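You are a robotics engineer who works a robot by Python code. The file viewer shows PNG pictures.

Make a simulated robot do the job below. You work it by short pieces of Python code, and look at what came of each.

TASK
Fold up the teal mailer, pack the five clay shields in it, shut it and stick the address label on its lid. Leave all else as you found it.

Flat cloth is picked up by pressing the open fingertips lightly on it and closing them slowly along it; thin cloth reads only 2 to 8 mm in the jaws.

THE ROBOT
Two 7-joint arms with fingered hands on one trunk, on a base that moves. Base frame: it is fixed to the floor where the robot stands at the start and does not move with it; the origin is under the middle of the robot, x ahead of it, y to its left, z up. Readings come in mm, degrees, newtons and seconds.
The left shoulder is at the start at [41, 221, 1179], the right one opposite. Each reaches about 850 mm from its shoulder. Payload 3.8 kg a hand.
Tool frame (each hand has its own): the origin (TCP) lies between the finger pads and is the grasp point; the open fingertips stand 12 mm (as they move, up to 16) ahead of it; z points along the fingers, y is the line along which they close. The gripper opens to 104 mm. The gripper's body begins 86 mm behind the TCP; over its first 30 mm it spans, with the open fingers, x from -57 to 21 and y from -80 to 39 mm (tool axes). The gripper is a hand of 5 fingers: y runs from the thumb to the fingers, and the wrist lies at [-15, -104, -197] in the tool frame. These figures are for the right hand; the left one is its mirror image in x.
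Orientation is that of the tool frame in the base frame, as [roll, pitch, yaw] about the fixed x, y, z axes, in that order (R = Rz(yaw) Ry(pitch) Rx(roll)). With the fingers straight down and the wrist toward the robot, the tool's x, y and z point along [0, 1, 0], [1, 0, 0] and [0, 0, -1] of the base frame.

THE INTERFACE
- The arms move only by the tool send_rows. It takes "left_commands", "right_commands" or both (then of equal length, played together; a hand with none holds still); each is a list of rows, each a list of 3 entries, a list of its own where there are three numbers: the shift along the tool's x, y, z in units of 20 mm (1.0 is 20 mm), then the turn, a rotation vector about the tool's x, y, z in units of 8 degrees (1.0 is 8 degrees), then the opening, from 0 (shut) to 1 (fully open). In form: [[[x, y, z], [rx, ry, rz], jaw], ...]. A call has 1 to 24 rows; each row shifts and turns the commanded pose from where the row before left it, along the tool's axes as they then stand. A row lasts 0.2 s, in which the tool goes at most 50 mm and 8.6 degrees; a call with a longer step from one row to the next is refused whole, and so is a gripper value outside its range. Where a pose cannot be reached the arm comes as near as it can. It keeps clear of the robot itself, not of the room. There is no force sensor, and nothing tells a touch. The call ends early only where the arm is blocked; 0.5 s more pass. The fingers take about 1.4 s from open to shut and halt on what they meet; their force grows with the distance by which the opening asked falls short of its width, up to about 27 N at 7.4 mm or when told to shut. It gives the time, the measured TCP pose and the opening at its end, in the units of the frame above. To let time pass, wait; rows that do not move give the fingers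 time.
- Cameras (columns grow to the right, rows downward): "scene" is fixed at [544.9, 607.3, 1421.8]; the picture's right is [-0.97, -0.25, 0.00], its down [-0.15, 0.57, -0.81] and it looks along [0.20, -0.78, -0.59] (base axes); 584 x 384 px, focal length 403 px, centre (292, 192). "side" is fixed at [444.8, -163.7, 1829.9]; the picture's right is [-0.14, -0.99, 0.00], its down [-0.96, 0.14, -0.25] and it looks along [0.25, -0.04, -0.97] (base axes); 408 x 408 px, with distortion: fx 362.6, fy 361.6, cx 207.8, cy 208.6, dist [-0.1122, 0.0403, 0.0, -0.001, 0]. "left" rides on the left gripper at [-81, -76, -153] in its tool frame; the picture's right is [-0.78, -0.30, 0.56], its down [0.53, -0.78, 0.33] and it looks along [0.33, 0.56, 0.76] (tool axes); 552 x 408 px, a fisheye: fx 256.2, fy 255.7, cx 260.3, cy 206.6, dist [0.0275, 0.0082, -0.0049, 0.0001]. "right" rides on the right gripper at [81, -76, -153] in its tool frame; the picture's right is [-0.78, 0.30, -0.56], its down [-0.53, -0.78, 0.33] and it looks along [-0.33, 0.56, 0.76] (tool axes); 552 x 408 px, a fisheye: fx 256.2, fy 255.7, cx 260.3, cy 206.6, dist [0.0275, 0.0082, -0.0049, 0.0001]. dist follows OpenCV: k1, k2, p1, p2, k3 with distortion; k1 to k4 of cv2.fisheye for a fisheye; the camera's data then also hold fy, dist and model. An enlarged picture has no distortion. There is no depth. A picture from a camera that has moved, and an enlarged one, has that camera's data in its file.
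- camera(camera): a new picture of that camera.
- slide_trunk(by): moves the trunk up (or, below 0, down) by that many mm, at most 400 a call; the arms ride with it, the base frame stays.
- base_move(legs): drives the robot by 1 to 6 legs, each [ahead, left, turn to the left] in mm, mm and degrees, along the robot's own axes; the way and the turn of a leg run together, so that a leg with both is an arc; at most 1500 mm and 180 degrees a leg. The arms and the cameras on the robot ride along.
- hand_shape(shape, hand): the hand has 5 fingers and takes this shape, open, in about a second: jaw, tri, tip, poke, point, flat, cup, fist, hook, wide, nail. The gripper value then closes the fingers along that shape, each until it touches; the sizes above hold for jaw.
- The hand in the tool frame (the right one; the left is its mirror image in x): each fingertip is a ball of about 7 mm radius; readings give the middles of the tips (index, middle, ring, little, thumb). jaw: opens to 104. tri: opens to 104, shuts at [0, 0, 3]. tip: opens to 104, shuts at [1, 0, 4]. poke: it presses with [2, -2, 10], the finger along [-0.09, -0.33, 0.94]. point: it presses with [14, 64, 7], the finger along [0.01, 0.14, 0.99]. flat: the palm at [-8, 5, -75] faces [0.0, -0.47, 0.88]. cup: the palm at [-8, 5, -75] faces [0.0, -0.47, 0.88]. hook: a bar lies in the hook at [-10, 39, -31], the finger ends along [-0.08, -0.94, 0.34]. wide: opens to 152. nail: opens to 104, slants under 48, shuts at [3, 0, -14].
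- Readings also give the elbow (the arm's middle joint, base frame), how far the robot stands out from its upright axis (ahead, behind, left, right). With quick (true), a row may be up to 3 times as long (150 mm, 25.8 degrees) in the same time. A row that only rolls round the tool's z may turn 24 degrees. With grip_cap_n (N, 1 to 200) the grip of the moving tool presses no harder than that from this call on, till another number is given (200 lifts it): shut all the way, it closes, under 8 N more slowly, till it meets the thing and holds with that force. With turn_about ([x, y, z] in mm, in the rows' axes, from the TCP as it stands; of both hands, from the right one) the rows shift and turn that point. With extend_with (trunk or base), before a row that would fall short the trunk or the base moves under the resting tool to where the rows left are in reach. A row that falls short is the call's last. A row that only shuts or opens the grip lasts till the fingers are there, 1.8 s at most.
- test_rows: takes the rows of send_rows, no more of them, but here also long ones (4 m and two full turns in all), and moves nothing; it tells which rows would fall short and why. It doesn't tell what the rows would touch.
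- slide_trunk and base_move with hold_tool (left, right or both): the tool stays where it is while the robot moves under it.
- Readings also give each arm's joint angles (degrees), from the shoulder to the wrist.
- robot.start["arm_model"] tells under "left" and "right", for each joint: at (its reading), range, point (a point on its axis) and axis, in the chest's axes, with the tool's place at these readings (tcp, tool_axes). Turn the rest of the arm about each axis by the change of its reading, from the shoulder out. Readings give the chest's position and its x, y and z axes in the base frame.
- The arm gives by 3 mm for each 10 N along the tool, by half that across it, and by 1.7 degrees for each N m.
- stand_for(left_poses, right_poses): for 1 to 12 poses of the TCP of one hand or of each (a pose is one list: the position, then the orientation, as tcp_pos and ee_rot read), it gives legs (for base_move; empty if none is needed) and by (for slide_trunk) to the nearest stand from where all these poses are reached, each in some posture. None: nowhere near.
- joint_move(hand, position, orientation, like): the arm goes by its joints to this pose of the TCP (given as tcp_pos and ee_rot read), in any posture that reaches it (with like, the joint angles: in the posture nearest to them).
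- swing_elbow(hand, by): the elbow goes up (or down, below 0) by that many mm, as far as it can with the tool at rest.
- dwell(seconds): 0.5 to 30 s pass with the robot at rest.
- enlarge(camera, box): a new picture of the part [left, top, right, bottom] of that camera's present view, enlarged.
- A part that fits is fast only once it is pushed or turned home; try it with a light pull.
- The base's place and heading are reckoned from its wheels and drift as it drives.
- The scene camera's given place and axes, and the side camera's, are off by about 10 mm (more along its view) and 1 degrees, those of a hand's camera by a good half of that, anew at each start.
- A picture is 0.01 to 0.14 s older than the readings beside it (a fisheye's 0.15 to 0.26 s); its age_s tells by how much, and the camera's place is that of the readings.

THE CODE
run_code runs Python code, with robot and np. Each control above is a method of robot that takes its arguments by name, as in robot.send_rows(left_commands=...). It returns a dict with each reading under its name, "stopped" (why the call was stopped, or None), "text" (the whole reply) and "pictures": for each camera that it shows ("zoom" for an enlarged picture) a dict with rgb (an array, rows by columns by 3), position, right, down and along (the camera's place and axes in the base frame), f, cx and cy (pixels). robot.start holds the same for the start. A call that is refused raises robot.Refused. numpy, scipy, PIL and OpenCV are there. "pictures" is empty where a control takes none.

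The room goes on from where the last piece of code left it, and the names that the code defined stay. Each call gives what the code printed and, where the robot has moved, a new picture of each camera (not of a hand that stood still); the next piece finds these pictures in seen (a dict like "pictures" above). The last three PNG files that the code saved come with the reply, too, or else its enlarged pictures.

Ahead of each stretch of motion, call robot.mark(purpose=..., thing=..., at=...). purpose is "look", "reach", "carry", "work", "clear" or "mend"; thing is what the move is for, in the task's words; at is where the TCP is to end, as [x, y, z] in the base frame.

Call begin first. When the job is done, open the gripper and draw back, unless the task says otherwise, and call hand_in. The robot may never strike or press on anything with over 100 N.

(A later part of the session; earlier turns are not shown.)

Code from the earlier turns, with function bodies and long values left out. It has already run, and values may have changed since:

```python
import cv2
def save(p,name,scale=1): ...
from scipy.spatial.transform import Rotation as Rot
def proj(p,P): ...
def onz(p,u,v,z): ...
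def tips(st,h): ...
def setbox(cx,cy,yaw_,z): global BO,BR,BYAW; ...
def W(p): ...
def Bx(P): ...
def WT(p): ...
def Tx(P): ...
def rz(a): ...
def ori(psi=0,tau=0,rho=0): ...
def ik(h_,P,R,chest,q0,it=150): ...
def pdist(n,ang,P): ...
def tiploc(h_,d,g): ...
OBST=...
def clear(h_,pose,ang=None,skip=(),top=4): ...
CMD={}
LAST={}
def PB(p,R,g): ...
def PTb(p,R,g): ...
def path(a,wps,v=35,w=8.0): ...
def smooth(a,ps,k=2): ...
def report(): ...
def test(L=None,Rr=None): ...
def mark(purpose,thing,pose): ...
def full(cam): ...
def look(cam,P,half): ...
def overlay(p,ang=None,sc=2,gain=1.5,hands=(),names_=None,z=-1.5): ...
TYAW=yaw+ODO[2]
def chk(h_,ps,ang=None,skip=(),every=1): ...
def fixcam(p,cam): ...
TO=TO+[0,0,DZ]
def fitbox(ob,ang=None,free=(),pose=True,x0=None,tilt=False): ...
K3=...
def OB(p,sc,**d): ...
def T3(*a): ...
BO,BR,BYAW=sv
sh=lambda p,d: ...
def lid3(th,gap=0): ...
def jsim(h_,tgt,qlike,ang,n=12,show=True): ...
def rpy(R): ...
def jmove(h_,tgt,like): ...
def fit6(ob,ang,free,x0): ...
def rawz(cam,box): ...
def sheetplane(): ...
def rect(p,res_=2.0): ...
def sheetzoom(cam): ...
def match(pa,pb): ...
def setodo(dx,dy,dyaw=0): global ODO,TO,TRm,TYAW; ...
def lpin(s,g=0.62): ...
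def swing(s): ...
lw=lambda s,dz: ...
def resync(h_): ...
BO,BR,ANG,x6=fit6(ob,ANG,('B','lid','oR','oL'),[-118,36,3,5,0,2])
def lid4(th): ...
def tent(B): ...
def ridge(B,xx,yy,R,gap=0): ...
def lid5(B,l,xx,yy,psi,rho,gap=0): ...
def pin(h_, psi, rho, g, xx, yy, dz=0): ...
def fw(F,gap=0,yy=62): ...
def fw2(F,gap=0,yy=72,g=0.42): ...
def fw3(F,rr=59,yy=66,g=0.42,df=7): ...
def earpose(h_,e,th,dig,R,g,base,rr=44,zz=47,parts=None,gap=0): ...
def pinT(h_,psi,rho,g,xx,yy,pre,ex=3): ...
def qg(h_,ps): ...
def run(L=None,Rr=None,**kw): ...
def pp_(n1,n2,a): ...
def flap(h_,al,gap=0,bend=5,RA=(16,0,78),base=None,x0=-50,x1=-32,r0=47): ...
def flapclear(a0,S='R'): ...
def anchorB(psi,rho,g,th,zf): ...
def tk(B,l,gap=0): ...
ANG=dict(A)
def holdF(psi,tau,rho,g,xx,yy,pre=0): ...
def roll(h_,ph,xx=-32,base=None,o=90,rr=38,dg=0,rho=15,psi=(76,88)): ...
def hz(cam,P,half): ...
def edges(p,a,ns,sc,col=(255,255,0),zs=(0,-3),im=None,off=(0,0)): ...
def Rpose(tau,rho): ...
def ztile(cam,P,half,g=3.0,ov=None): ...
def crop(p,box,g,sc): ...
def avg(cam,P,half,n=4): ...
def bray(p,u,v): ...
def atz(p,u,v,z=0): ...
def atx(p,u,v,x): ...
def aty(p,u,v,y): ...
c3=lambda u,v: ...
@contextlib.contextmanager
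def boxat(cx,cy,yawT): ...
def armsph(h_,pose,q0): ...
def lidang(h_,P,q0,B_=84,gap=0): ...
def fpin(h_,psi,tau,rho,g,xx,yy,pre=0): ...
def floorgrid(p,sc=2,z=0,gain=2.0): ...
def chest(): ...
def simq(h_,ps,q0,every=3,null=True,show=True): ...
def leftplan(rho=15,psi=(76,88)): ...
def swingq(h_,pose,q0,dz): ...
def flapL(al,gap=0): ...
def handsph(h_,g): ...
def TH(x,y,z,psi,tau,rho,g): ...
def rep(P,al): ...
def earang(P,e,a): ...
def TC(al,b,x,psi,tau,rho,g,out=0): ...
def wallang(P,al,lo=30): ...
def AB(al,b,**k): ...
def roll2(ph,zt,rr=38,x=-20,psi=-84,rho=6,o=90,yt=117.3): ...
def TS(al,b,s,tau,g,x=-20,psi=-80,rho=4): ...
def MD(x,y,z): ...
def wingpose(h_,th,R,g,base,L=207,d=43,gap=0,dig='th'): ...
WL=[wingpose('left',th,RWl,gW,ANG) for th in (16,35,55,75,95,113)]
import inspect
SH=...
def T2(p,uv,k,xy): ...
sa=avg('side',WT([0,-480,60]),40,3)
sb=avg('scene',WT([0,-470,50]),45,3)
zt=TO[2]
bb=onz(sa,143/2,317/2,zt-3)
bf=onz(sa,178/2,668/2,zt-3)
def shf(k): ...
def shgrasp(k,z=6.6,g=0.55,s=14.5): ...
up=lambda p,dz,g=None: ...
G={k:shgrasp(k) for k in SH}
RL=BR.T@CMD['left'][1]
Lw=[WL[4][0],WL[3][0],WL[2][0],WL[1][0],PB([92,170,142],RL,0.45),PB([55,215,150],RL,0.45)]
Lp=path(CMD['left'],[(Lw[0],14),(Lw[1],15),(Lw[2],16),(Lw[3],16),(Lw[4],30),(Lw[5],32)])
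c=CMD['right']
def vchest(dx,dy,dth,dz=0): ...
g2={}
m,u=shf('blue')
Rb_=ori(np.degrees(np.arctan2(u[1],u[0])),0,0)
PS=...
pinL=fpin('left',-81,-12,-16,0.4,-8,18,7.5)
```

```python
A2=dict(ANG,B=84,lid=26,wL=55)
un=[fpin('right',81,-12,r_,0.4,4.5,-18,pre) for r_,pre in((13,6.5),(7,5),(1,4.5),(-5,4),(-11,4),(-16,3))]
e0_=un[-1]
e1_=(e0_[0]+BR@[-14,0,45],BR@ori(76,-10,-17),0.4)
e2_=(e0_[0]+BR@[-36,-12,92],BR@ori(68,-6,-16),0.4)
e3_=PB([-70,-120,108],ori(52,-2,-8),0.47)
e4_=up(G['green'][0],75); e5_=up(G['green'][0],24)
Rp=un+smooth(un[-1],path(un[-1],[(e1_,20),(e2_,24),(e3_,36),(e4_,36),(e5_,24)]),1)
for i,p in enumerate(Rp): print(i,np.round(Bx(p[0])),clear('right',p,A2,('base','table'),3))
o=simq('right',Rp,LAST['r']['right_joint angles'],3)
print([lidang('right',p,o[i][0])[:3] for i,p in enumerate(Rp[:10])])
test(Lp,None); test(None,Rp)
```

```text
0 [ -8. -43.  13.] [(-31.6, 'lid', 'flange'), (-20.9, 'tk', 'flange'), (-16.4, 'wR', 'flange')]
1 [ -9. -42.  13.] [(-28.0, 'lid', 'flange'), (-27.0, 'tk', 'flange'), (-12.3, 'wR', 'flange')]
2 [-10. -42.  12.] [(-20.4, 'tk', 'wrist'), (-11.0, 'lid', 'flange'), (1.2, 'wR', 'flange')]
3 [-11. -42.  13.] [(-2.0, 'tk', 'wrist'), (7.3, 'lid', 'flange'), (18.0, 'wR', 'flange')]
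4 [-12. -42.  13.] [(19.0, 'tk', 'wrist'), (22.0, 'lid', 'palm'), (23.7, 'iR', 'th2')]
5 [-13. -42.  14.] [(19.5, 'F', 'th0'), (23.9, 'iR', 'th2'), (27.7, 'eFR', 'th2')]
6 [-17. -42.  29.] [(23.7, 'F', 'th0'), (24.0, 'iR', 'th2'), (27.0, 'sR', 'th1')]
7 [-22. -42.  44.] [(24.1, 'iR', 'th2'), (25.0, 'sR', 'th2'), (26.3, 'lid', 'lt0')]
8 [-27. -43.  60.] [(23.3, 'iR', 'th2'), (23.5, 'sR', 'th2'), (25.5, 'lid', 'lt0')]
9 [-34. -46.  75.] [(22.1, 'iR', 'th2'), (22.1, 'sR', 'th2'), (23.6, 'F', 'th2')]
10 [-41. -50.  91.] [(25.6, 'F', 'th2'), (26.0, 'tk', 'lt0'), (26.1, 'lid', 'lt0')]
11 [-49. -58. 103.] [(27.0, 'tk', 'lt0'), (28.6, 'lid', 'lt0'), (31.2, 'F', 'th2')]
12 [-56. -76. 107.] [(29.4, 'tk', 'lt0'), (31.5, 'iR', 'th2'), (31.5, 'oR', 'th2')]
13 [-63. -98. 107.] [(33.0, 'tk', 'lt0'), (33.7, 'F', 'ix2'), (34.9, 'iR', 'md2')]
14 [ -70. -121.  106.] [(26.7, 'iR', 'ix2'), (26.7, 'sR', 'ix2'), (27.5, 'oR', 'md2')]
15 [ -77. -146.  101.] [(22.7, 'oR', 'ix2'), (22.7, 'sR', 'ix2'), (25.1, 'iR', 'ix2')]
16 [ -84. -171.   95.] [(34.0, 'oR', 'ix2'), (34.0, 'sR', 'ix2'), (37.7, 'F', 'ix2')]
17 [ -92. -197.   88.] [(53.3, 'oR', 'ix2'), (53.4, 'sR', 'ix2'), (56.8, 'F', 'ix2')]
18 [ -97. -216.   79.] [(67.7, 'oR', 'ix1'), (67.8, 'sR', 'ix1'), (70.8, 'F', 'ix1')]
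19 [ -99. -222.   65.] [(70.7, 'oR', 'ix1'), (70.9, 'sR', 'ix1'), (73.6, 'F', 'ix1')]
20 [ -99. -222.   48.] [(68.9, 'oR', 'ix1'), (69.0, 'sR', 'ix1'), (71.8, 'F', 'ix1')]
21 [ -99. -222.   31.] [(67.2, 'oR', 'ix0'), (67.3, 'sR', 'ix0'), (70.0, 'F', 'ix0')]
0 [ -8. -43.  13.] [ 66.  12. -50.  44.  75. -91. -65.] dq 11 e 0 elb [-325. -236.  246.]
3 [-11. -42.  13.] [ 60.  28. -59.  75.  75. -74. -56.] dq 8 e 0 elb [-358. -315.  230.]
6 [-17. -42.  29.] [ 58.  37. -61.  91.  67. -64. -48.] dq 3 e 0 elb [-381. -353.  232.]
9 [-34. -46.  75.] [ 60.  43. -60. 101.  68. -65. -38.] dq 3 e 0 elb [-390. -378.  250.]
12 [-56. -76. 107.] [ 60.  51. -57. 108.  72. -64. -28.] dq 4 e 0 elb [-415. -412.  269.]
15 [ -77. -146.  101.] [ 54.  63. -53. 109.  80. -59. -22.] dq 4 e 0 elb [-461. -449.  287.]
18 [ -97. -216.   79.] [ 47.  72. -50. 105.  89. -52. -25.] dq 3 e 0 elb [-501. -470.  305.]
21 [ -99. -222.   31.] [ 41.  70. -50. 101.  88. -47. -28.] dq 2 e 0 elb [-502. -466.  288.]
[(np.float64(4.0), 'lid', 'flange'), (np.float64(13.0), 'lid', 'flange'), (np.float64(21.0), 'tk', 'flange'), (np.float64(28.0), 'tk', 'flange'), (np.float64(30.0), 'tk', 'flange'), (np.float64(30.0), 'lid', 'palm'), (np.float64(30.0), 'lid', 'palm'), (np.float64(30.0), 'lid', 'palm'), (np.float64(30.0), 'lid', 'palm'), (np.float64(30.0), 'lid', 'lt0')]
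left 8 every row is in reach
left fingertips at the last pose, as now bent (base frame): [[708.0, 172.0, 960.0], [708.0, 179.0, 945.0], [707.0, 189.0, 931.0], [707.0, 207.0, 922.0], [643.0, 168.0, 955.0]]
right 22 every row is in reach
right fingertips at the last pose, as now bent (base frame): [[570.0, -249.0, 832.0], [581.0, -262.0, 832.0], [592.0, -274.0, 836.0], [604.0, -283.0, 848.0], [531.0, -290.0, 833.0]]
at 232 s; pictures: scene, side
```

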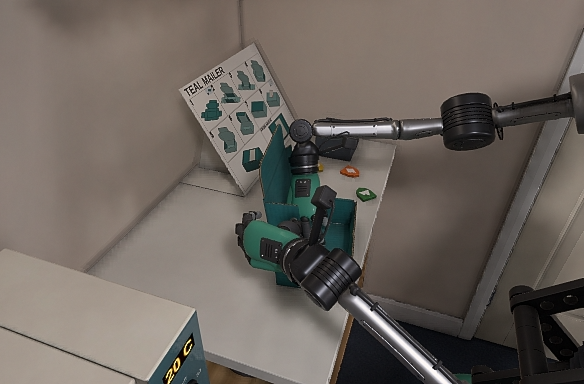

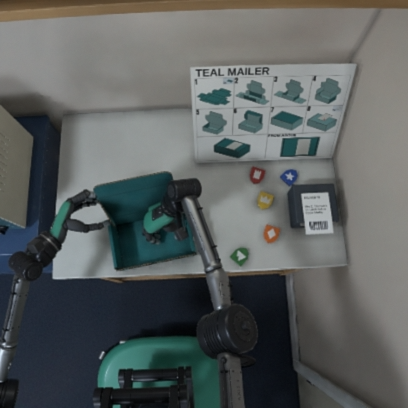

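```python
mark('clear','teal mailer: left lid wing',Lp[-1]); run(Lp,None)
mark('clear','teal mailer',Rp[11]); run(None,Rp[:12])
mark('reach','green clay shield',G['green'][0]); run(None,Rp[12:])
ANG.update(A2)
pa=look('side',W([0,0,60]),62); pb=look('scene',W([20,0,110]),115); ph=full('right')
save(overlay(pa,ANG,2,1.8),'a.png'); save(overlay(pb,ANG,2,1.5),'b.png')
def shpoly(k,z=5):
    m,u=shf(k); w=np.array([-u[1],u[0]]); return WT([[*(m+u*a+w*b),z] for a,b in((0,20.6),(27,20.6),(42,13),(51,0),(42,-13),(27,-20.6),(0,-20.6))])
def shview(k,half=70):
    V=shpoly(k); p=hz('right',V.mean(0),half); im=overlay(p,None,2,1.3,('right',))
    cv2.polylines(im,[np.round((proj(p,V)*2-.5)*8).astype(np.int32)],True,(255,255,0),1,cv2.LINE_AA,3); return p,im
p,im=shview('green',90); save(im,'c.png')
```

```text
left tcpB [ 53.8 215.3 153.4] err [-1.2  0.3  3.4] rot [ 0.1 -0.5  0.1] gap 46.6 q [ 16.  34.  -6. 103.  72. -44.  39.] elbT [-512.  403.  144.]
right tcpB [ -4.8 -40.   20. ] err [1.9 3.2 7.9] rot [ 0.9 -1.5  0.5] gap 41.4 q [ 69.   6. -45.  33.  71. -94. -71.] elbT [-314. -209.  261.]
left tcpB [ 56.2 213.8 151.5] err [ 1.2 -1.2  1.5] rot [ 0.1 -0.4 -0.1] gap 46.6 q [ 16.  34.  -6. 103.  72. -44.  39.] elbT [-511.  404.  140.]
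right tcpB [-48.7 -58.4 102.4] err [-0.  -0.  -0.2] rot [-0.2 -0.5 -0.1] gap 42.6 q [ 44.  37. -37. 107.  59. -78. -37.] elbT [-416. -361.  198.]
left tcpB [ 56.5 213.9 151.1] err [ 1.5 -1.1  1.1] rot [ 0.  -0.4  0. ] gap 46.6 q [ 16.  34.  -6. 103.  72. -44.  39.] elbT [-511.  404.  140.]
right tcpB [ -99.5 -222.2   30.6] err [-0.6  0.   0. ] rot [-0.  -0.1 -0.4] gap 56.2 q [ 18.  54. -15. 102.  73. -64. -30.] elbT [-521. -427.  206.]
at 239 s; pictures: scene, right, left, side, a.png, b.png, c.png
```

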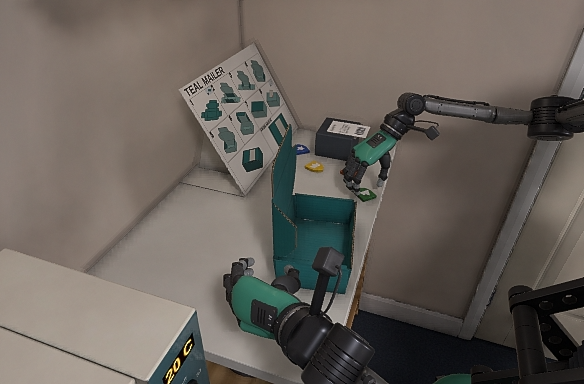

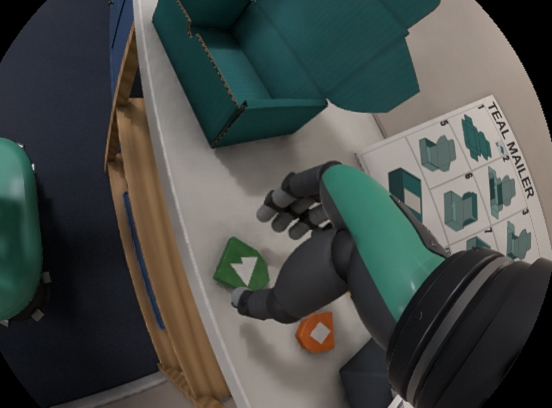

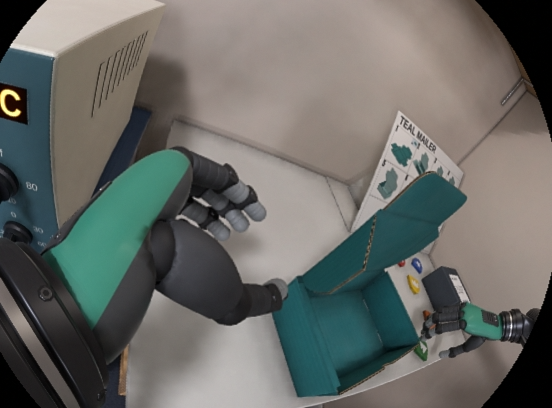

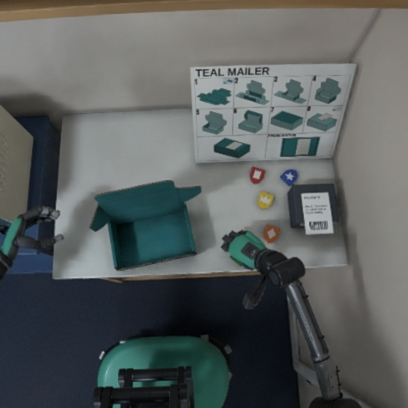

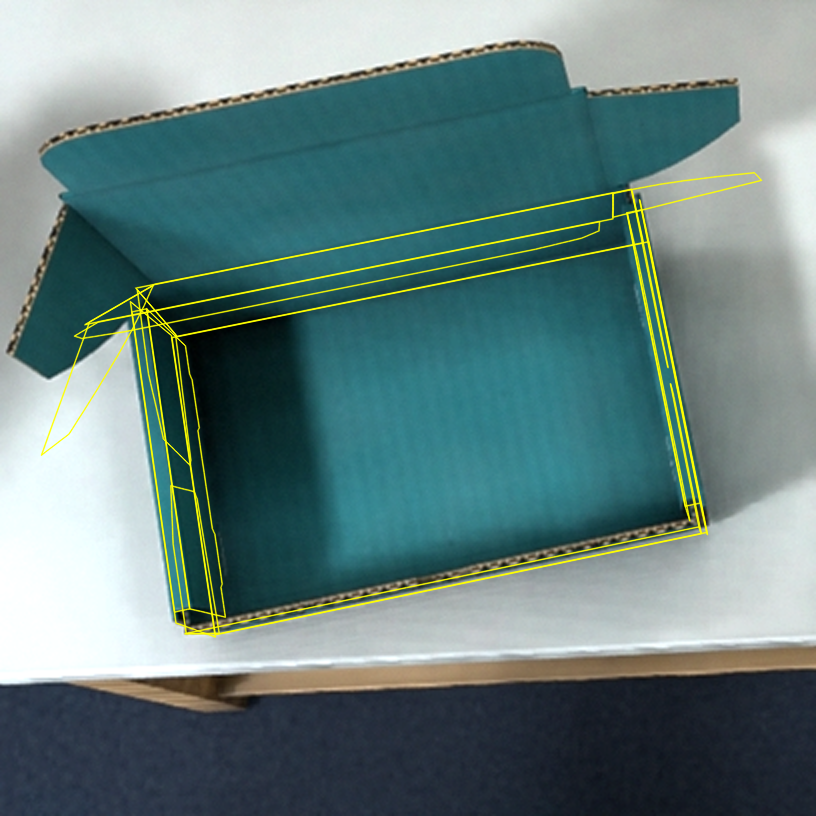

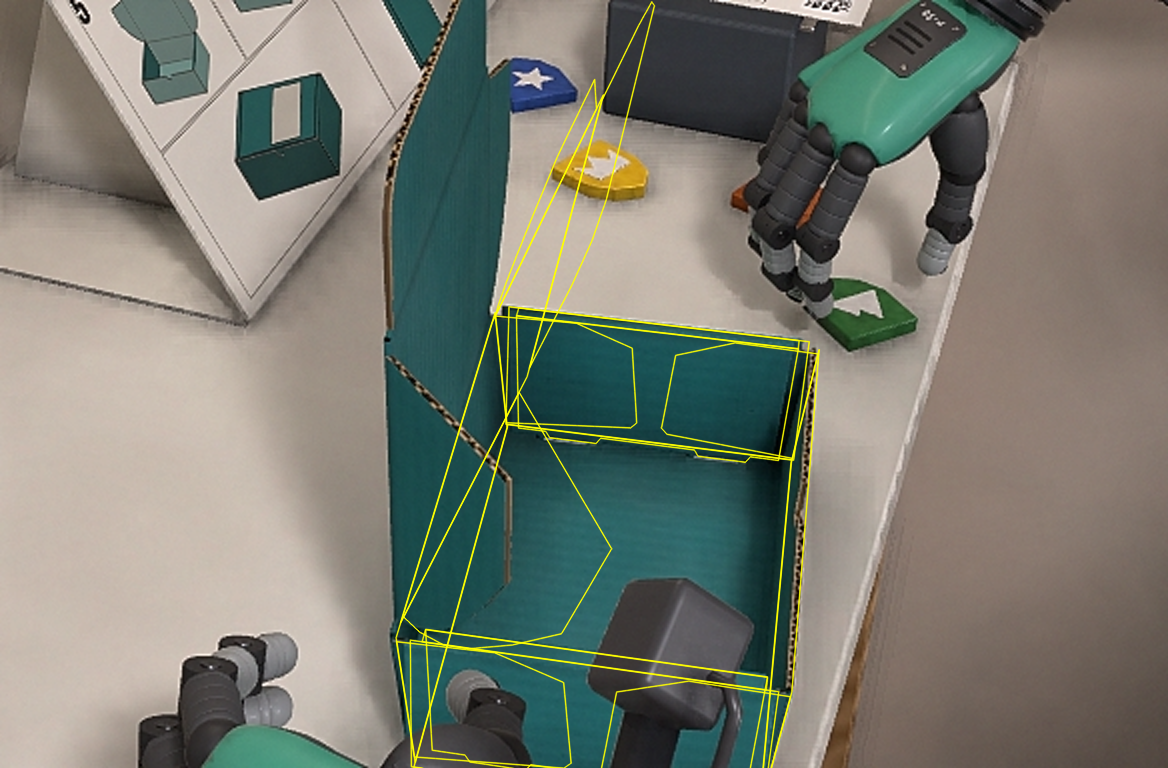

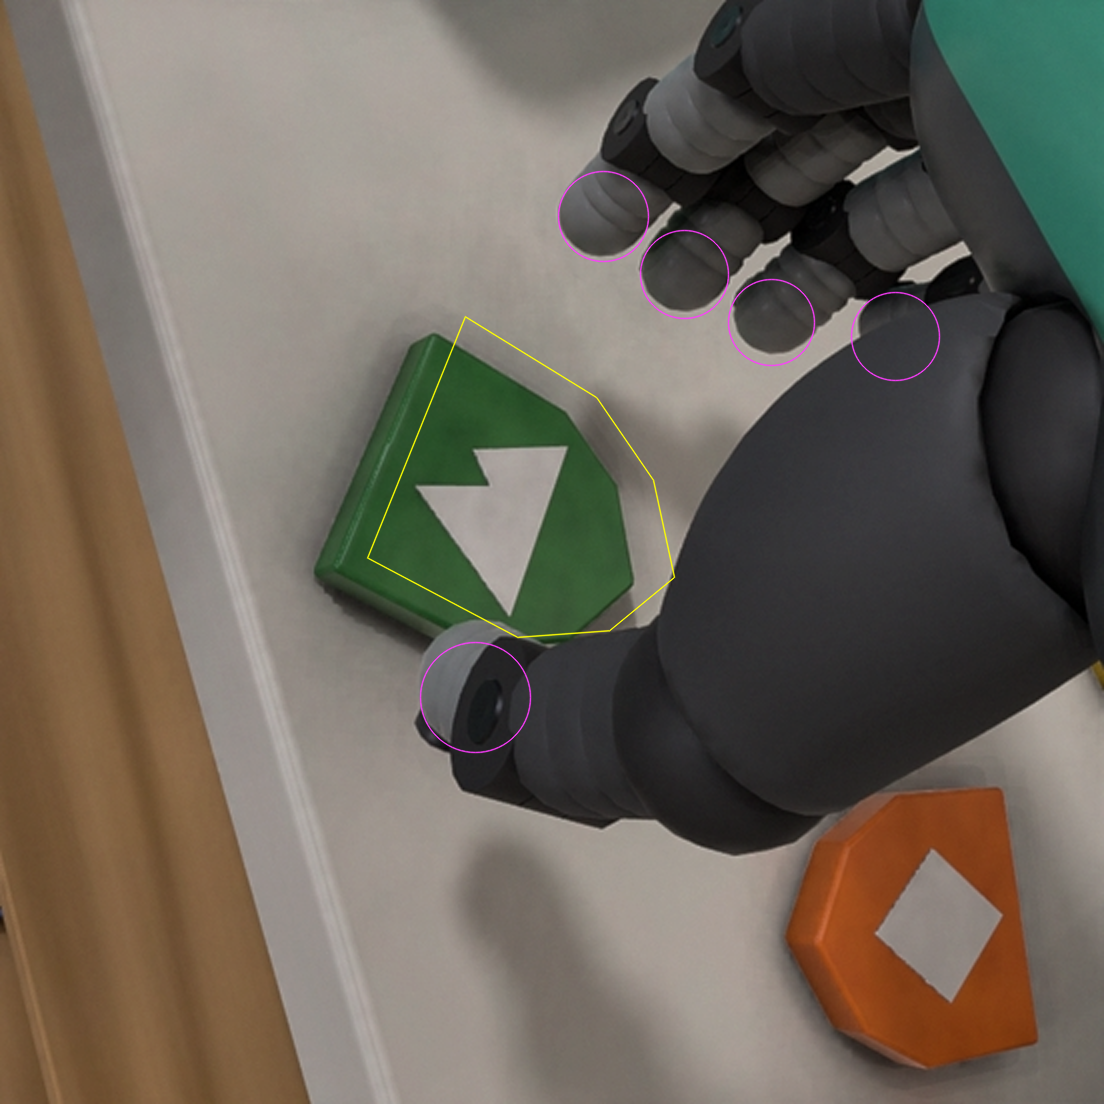

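```python
pg2=p
for uv in ((435,335),(334,570),(633,583)):
    print('green by hand cam',np.round(Tx(onz(p,uv[0]/2,uv[1]/2,TO[2]+5)),1))
for uv in ((1003,790),(1037,1042),(822,945)):
    print('orange by hand cam',np.round(Tx(onz(p,uv[0]/2,uv[1]/2,TO[2]+5)),1))
print(SH['green'],SH['orange'],Tx(p['position']))
def shdraw(p,im,k,sc=2):
    cv2.polylines(im,[np.round((proj(p,shpoly(k))*sc-.5)*8).astype(np.int32)],True,(255,255,0),1,cv2.LINE_AA,3)
q1=avg('scene',G['green'][0][0]+[0,0,15],40,2); im=overlay(q1,None,2,1.5,('right',)); shdraw(q1,im,'green'); save(im,'a.png')
q2=avg('side',G['green'][0][0]+[0,0,15],34,2); im=overlay(q2,None,2,1.7,('right',)); shdraw(q2,im,'green'); save(im,'b.png')
q3=hz('left',G['green'][0][0]+[0,0,15],40); im=overlay(q3,None,1,1.5,('right',)); shdraw(q3,im,'green',1); save(im,'c.png')
```

```text
green by hand cam [-138.6 -242.7    5. ]
green by hand cam [-166.2 -270.7    5. ]
green by hand cam [-118.  -289.4    5. ]
orange by hand cam [ -55.  -349.5    5. ]
orange by hand cam [ -69.1 -386.     5. ]
orange by hand cam [-106.  -351.7    5. ]
((-132.4, -241.2), (-160.6, -270.8), (-110.6, -290.8)) ((-44.6, -352.8), (-59.4, -391.4), (-99, -354.4)) [-253.  -263.3  191.5]
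at 239 s; pictures: a.png, b.png, c.png
```

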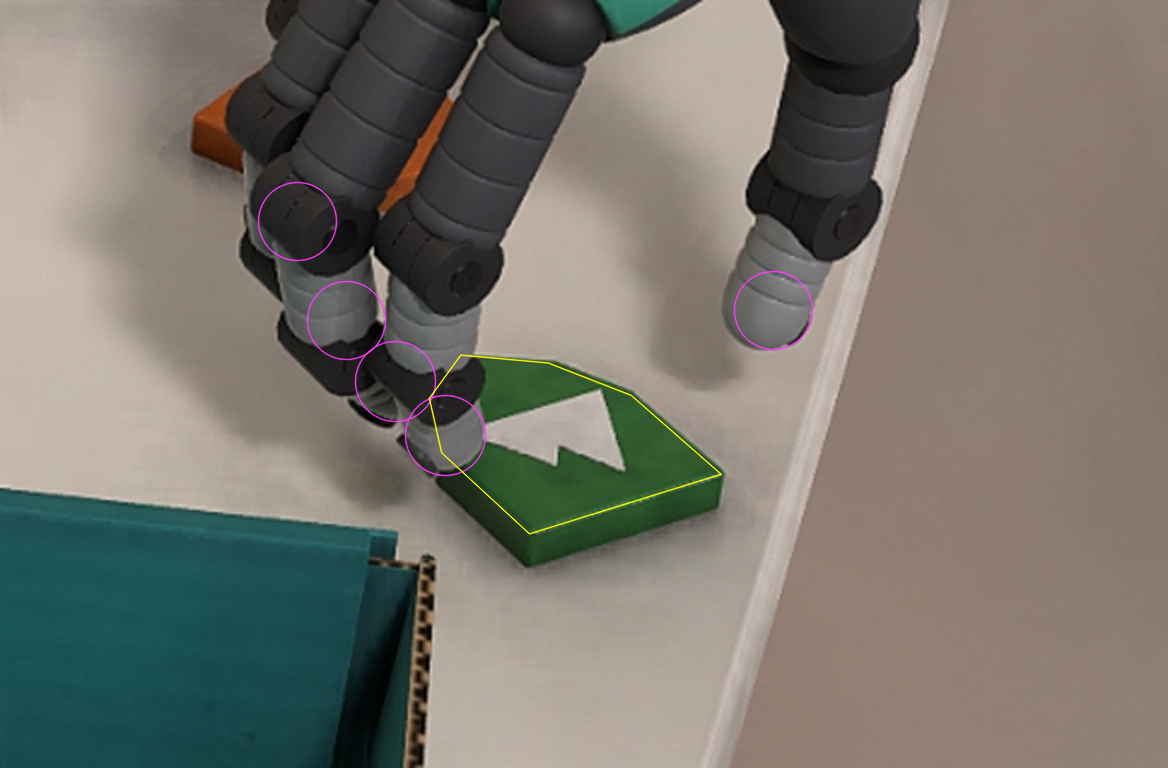

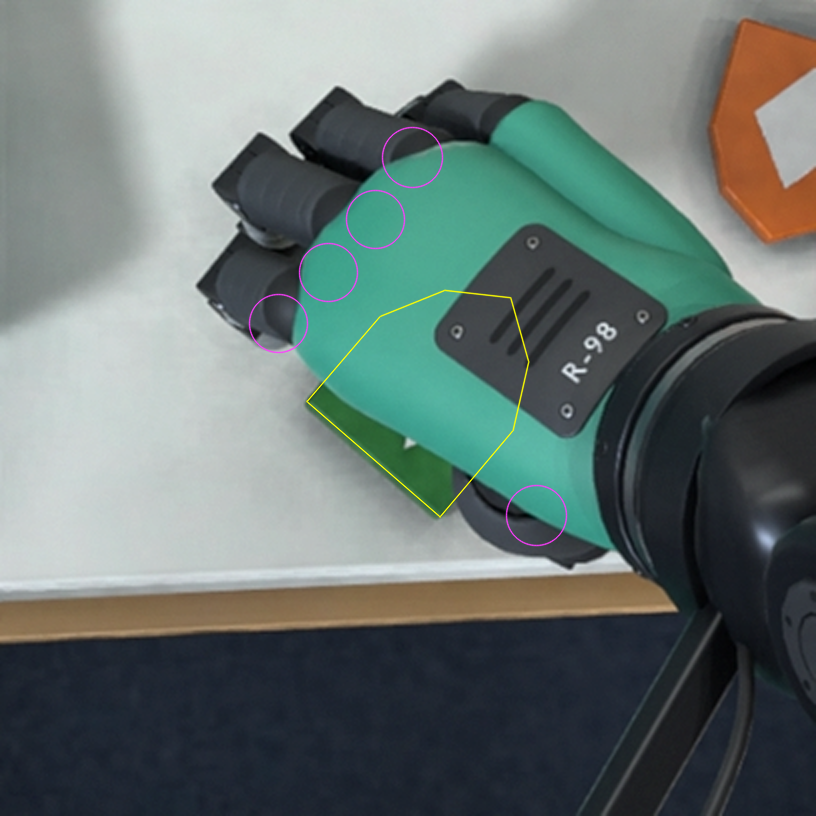

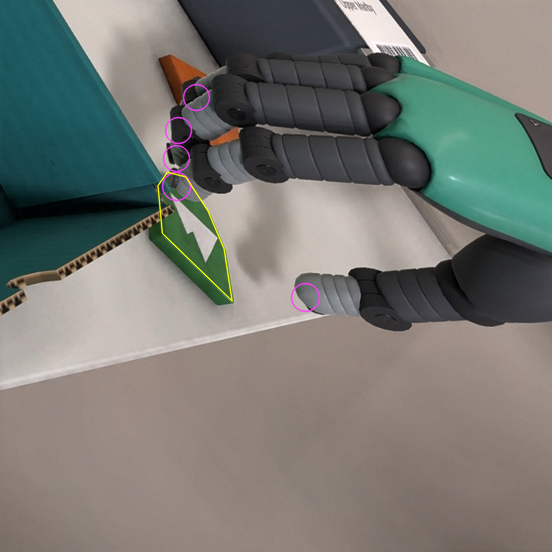

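```python
p,im=shview('green',90); shdraw(p,im,'orange'); print(p.get('age_s'),[k for k in p]); save(im,'a.png')
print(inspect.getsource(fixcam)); 
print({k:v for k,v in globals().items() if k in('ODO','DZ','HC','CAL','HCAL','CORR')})
print(np.array(LAST['r']['right_fingertips']),LAST['r']['chest position'],LAST['r']['robot x, y, heading'])
```

```text
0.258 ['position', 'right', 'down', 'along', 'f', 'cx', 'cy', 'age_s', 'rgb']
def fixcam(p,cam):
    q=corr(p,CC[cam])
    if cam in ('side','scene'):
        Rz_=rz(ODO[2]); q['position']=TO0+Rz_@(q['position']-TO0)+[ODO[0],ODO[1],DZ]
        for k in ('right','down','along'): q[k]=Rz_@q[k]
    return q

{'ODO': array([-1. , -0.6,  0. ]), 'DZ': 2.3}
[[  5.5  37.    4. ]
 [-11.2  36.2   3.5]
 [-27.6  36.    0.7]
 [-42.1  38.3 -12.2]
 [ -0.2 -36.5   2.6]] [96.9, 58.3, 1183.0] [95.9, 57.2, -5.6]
at 239 s; pictures: a.png
```

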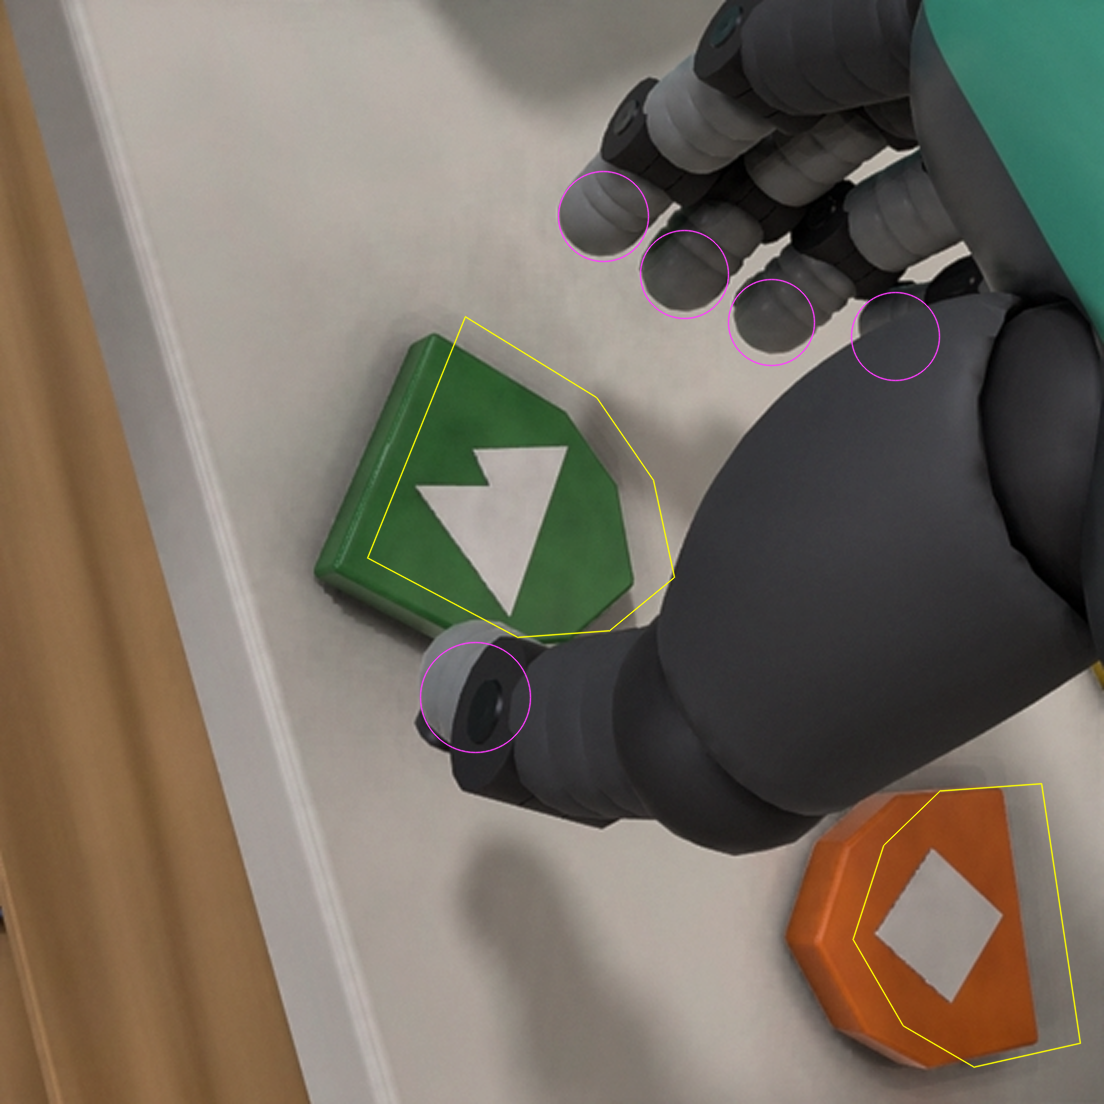

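```python
LAST['r']=robot.dwell(seconds=0.5)
p,im=shview('green',90); shdraw(p,im,'orange'); save(im,'a.png'); report()
```

```text
left tcpB [ 56.4 214.  151.1] err [ 1.4 -1.   1.1] rot [ 0.  -0.4  0. ] gap 46.6 q [ 16.  34.  -6. 103.  72. -44.  39.] elbT [-511.  404.  140.]
right tcpB [ -99.6 -222.1   30.7] err [-0.7  0.2  0.1] rot [-0.2 -0.1 -0.4] gap 56.2 q [ 18.  54. -15. 102.  73. -64. -30.] elbT [-521. -427.  206.]
at 240 s; pictures: scene, side, a.png
```

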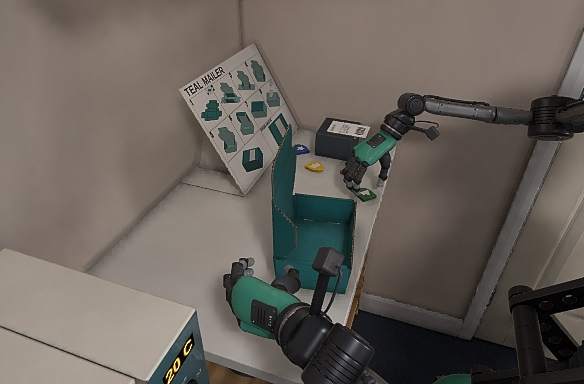

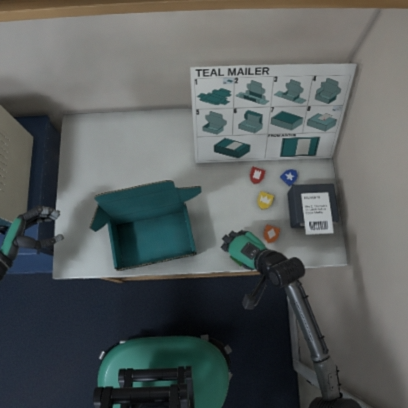

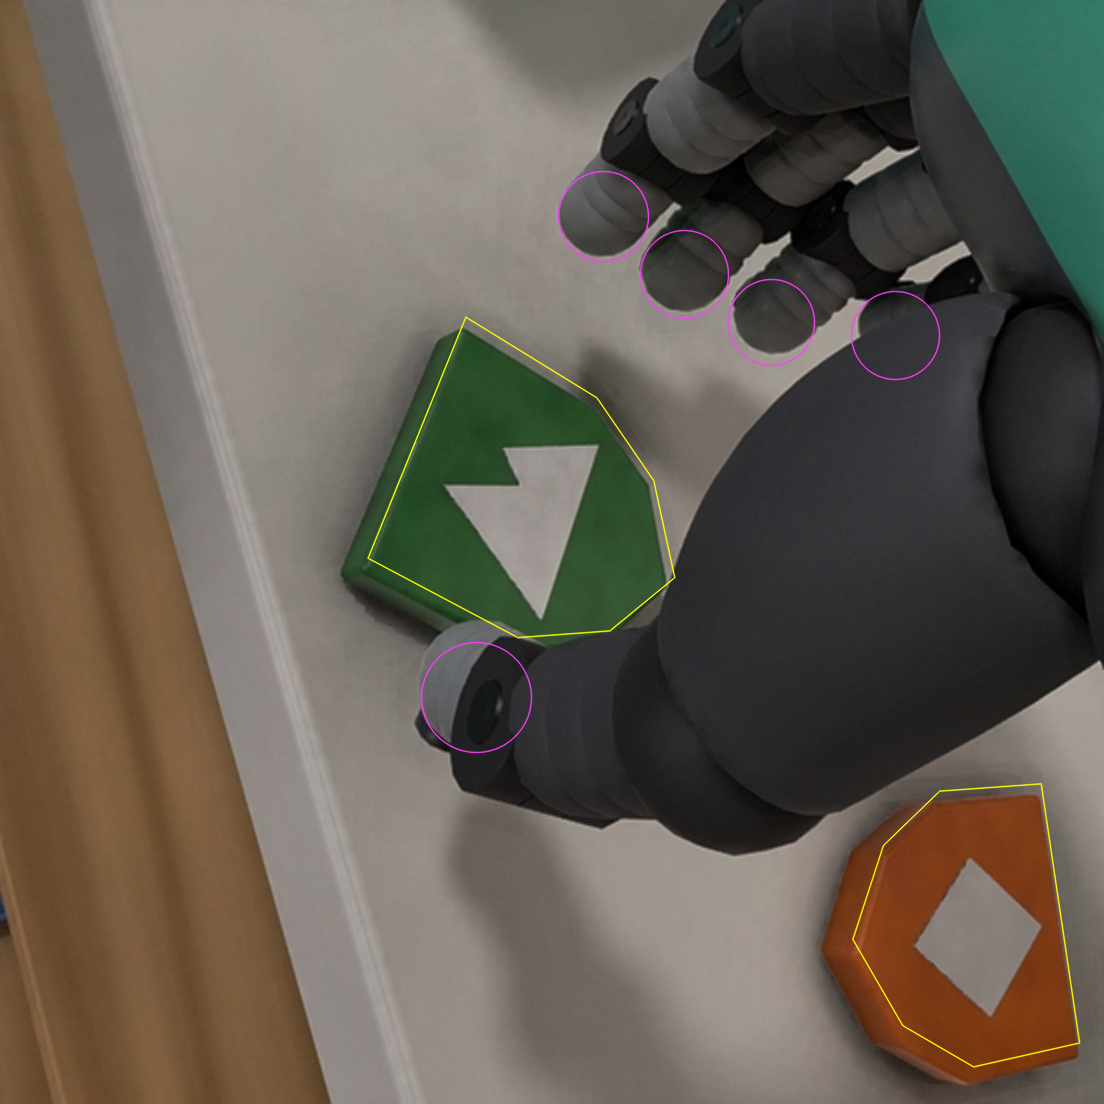

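```python
print(K3)
ob=OB(pa,2,lidL=(62,192),lidR=(586,87))+OB(pb,2,lidL=(388,340))
ob+=[(pa,('wL',237,156,-1.5),9/2,353/2),(pa,('wL',192,156,-1.5),49/2,378/2),(pb,('wL',237,156,-1.5),509/2,479/2),(pb,('wL',192,156,-1.5),509/2,582/2),(pa,('wR',237,-156,-1.5),738/2,81/2),(pa,('wR',192,-156,-1.5),740/2,120/2),(pb,('wR',237,-156,-1.5),508/2,61/2)]
ob+=OB(pa,2,fLm=(186,630),fRm=(698,519))+OB(pb,2,fRm=(814,352))
x,A=fitbox(ob,dict(ANG,lid=5),('lid','wL','wR','F'))
print(A)
```

```text
{'iRF': ('iR', -61, -248, 0), 'iRB': ('iR', 61, -248, 0), 'iLF': ('iL', -61, 248, 0), 'iLB': ('iL', 61, 248, 0), 'eRF': ('eFR', -116, -168, 0), 'eLF': ('eFL', -116, 168, 0), 'eRB': ('eBR', 116, -168, 0), 'eLB': ('eBL', 116, 168, 0), 'sRF': ('base', -35.3, -102, 0), 'sRB': ('base', 35.3, -102, 0), 'sLF': ('base', -35.3, 102, 0), 'sLB': ('base', 35.3, 102, 0), 'wL': ('wL', 237, 156, 0), 'wR': ('wR', 237, -156, 0), 'wL2': ('wL', 192, 156, 0), 'wR2': ('wR', 192, -156, 0), 'fL': ('F', -134, 106, 0), 'fR': ('F', -134, -106, 0), 'lidL': ('lid', 264.5, 98, 0), 'lidR': ('lid', 264.5, -98, 0), 'hL': ('lid', 133.5, 98, 0), 'hR': ('lid', 133.5, -98, 0), 'tL': ('tk', 325, 71, -1.5), 'tR': ('tk', 325, -71, -1.5), 'bR': ('B', 133.5, -106, -1.5), 'bL': ('B', 133.5, 106, -1.5), 'wRm': ('wR', 237, -156, -1.5), 'wLm': ('wL', 237, 156, -1.5), 'aRB': ('eBR', 129, -143, -1.5), 'aRF': ('eFR', -129, -143, -1.5), 'aLB': ('eBL', 129, 143, 0), 'aLF': ('eFL', -129, 143, -1.5), 'iRFm': ('iR', -61, -248, -1.5), 'iRBm': ('iR', 61, -248, -1.5), 'lRB': ('eBR', 71.5, -167, -1.5), 'lRF': ('eFR', -71.5, -167, -1.5), 'oRF': ('oR', -68, -177, -3), 'fRm': ('F', -134, -106, -1.5), 'oLF': ('oL', -68, 177, -3), 'iLFm': ('iL', -61, 248, -1.5), 'iLBm': ('iL', 61, 248, -1.5), 'lLB': ('eBL', 71.5, 167, -1.5), 'lLF': ('eFL', -71.5, 167, -1.5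), 'fLm': ('F', -134, 106, -1.5), 'oLB': ('oL', 68, 177, 0), 'bLi': ('B', 131.5, 106, 0), 'bL0': ('base', 66, 107, 0), 'oRF0': ('oR', -68, -108.5, -3), 'sRFi': ('sR', -63.5, -183.3, -3), 'sRFo': ('sR', -63.5, -177, -3), 'oLF0': ('oL', -68, 177, 0), 'oLB0': ('oL', 68, 108.5, -3), 'oLF00': ('oL', -68, 108.5, -3), 'oLBo': ('oL', 68, 177, -3), 'oRFo': ('oR', -68, -177, -3), 'tLc': ('tk', 325, 71, -1.5), 'tRc': ('tk', 325, -71, -1.5)}
centre T [-74.  -28.9  -0. ] yawT 9.46 pitch -0.0 {'lid': 4.1, 'wL': 56.0, 'wR': 1.0, 'F': 85.8} res [-0.9  1.  -0.5  0.3 -0.4  0.8  0.6 -0.6 -0.5 -0.  -0.3  0.1  0.2 -0.5  0.4 -0.   0.6 -0.3  0.2 -0.5 -0.5  0.1  0.   0.6 -0.4 -1.6]
{'B': 84, 'lid': 4.1, 'wL': 56.0, 'wR': 1.0, 'eBL': 90, 'eBR': 90, 'F': 85.8, 'eFR': 90, 'oR': 90, 'sR': 90, 'iR': 90, 'eFL': 90, 'oL': 90, 'sL': 88, 'iL': 92}
at 240 s; pictures: none, as the robot has not moved
```

```python
setbox(x[0],x[1],x[2]-0.05,TO[2]); ANG.update(A)
SP=np.array([(0,20.6),(27,20.6),(42,13),(51,0),(42,-13),(27,-20.6),(0,-20.6)])
def shloc(k,P): return (shpoly(k,5)-P[0])@P[1]
m,u=shf('blue')
GP={'green':G['green'][0],'orange':G['orange'][0],'yellow':G['yellow'][0],'red':G['red'][0],'blue':g2['blueL']}
WALLS=('F','B','iL','iR','sL','sR','lid','wL','wR','tk')
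def feas(k,g,psis,rho=0):
    S,N=handsph('right',g); loc=shloc(k,GP[k]); out=[]
    xs=np.arange(-40,50,3.); ys=np.arange(-78,80,3.); X,Y=[a.ravel() for a in np.meshgrid(xs,ys)]
    for psi in psis:
        R=ori(psi,0,rho); P0=S[:,:3]@R.T; V=(loc@ori(psi,0,0).T)[:,:2]
        ok=(X+V[:,0].min()>=-55)&(X+V[:,0].max()<=61)&(Y+V[:,1].min()>=-92)&(Y+V[:,1].max()<=92)
        C=np.c_[X[ok],Y[ok],np.full(ok.sum(),10.)]
        P=(C[:,None]+P0).reshape(-1,3); rr=np.tile(S[:,3],len(C))
        d=np.min([(pdist(n,ANG,P)-rr).reshape(len(C),-1).min(1) for n in WALLS],0)
        for c,dd in zip(C,d):
            if dd>=6: out.append((c[0],c[1],psi,dd))
    return np.array(out)
import time; t0=time.time()
FE={'green':feas('green',0.5,range(-45,106,15)),'orange':feas('orange',0.5,range(-45,106,15)),'blue':feas('blue',0.58,range(-75,76,15))}
FE['yellow']=FE['red']=FE['orange']; print(time.time()-t0)
for k in ('orange','blue'):
    F_=FE[k]
    for psi in np.unique(F_[:,2]):
        f=F_[F_[:,2]==psi]; print(k,psi,len(f),f[:,0].min(),f[:,0].max(),f[:,1].min(),f[:,1].max())
```

```text
34.39382290840149
orange -45.0 324 -25.0 14.0 -27.0 54.0
orange -30.0 330 -19.0 11.0 -27.0 60.0
orange -15.0 270 -16.0 8.0 -30.0 57.0
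orange 0.0 217 -16.0 2.0 -33.0 57.0
orange 15.0 238 -16.0 2.0 -42.0 57.0
orange 30.0 259 -19.0 -1.0 -54.0 54.0
orange 45.0 245 -22.0 -4.0 -57.0 45.0
orange 60.0 248 -25.0 -4.0 -51.0 39.0
orange 75.0 203 -19.0 -1.0 -48.0 36.0
orange 90.0 243 -19.0 5.0 -45.0 33.0
orange 105.0 113 -19.0 -1.0 -45.0 30.0
blue -75.0 4 -13.0 -13.0 -30.0 -21.0
blue -60.0 74 -22.0 14.0 -27.0 48.0
blue -45.0 256 -19.0 14.0 -27.0 51.0
blue -30.0 270 -16.0 8.0 -27.0 60.0
blue -15.0 224 -13.0 5.0 -27.0 66.0
blue 0.0 216 -13.0 2.0 -33.0 72.0
blue 15.0 216 -16.0 -1.0 -42.0 63.0
blue 30.0 216 -19.0 -4.0 -54.0 51.0
blue 45.0 231 -22.0 -4.0 -54.0 42.0
blue 60.0 248 -25.0 -4.0 -51.0 39.0
blue 75.0 308 -31.0 -1.0 -45.0 36.0
at 240 s; pictures: none, as the robot has not moved
```

```python
Pg=G['green'][0]
mark('reach','green clay shield',Pg)
run(None,[up(Pg,12),up(Pg,4),Pg])
run(None,[(Pg[0],Pg[1],0.33)],grip_cap_n=7)
print(np.round(Tx(tips(LAST['r'],'right')),1))
q1=look('scene',Pg[0]+[0,0,10],36); save(overlay(q1,None,2,1.5),'a.png')
p,im=shview('green',70); save(im,'b.png')
```

```text
left tcpB [ 56.3 213.4 151.2] err [ 1.3 -1.   1.2] rot [ 0.  -0.4  0. ] gap 46.6 q [ 16.  34.  -6. 103.  72. -44.  39.] elbT [-511.  404.  140.]
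right tcpB [-101.  -221.7    7.2] err [0.3 0.3 0.6] rot [-0.1 -0.2 -0.2] gap 56.1 q [ 17.  52. -16. 100.  72. -62. -33.] elbT [-520. -425.  200.]
left tcpB [ 56.3 213.5 151.1] err [ 1.3 -0.9  1.1] rot [ 0.  -0.4  0. ] gap 46.6 q [ 16.  34.  -6. 103.  72. -44.  39.] elbT [-511.  404.  140.]
right tcpB [-100.8 -221.4    7.3] err [0.5 0.6 0.7] rot [-0.  -0.3 -0.3] gap 39.4 q [ 17.  52. -16. 100.  72. -62. -33.] elbT [-520. -425.  200.]
[[-121.7 -239.4    2.8]
 [-109.4 -251.7    3.6]
 [-101.4 -266.     6.6]
 [ -88.5 -275.4   19.7]
 [-154.5 -281.3    4.2]]
at 242 s; pictures: scene, right, side, a.png, b.png
```

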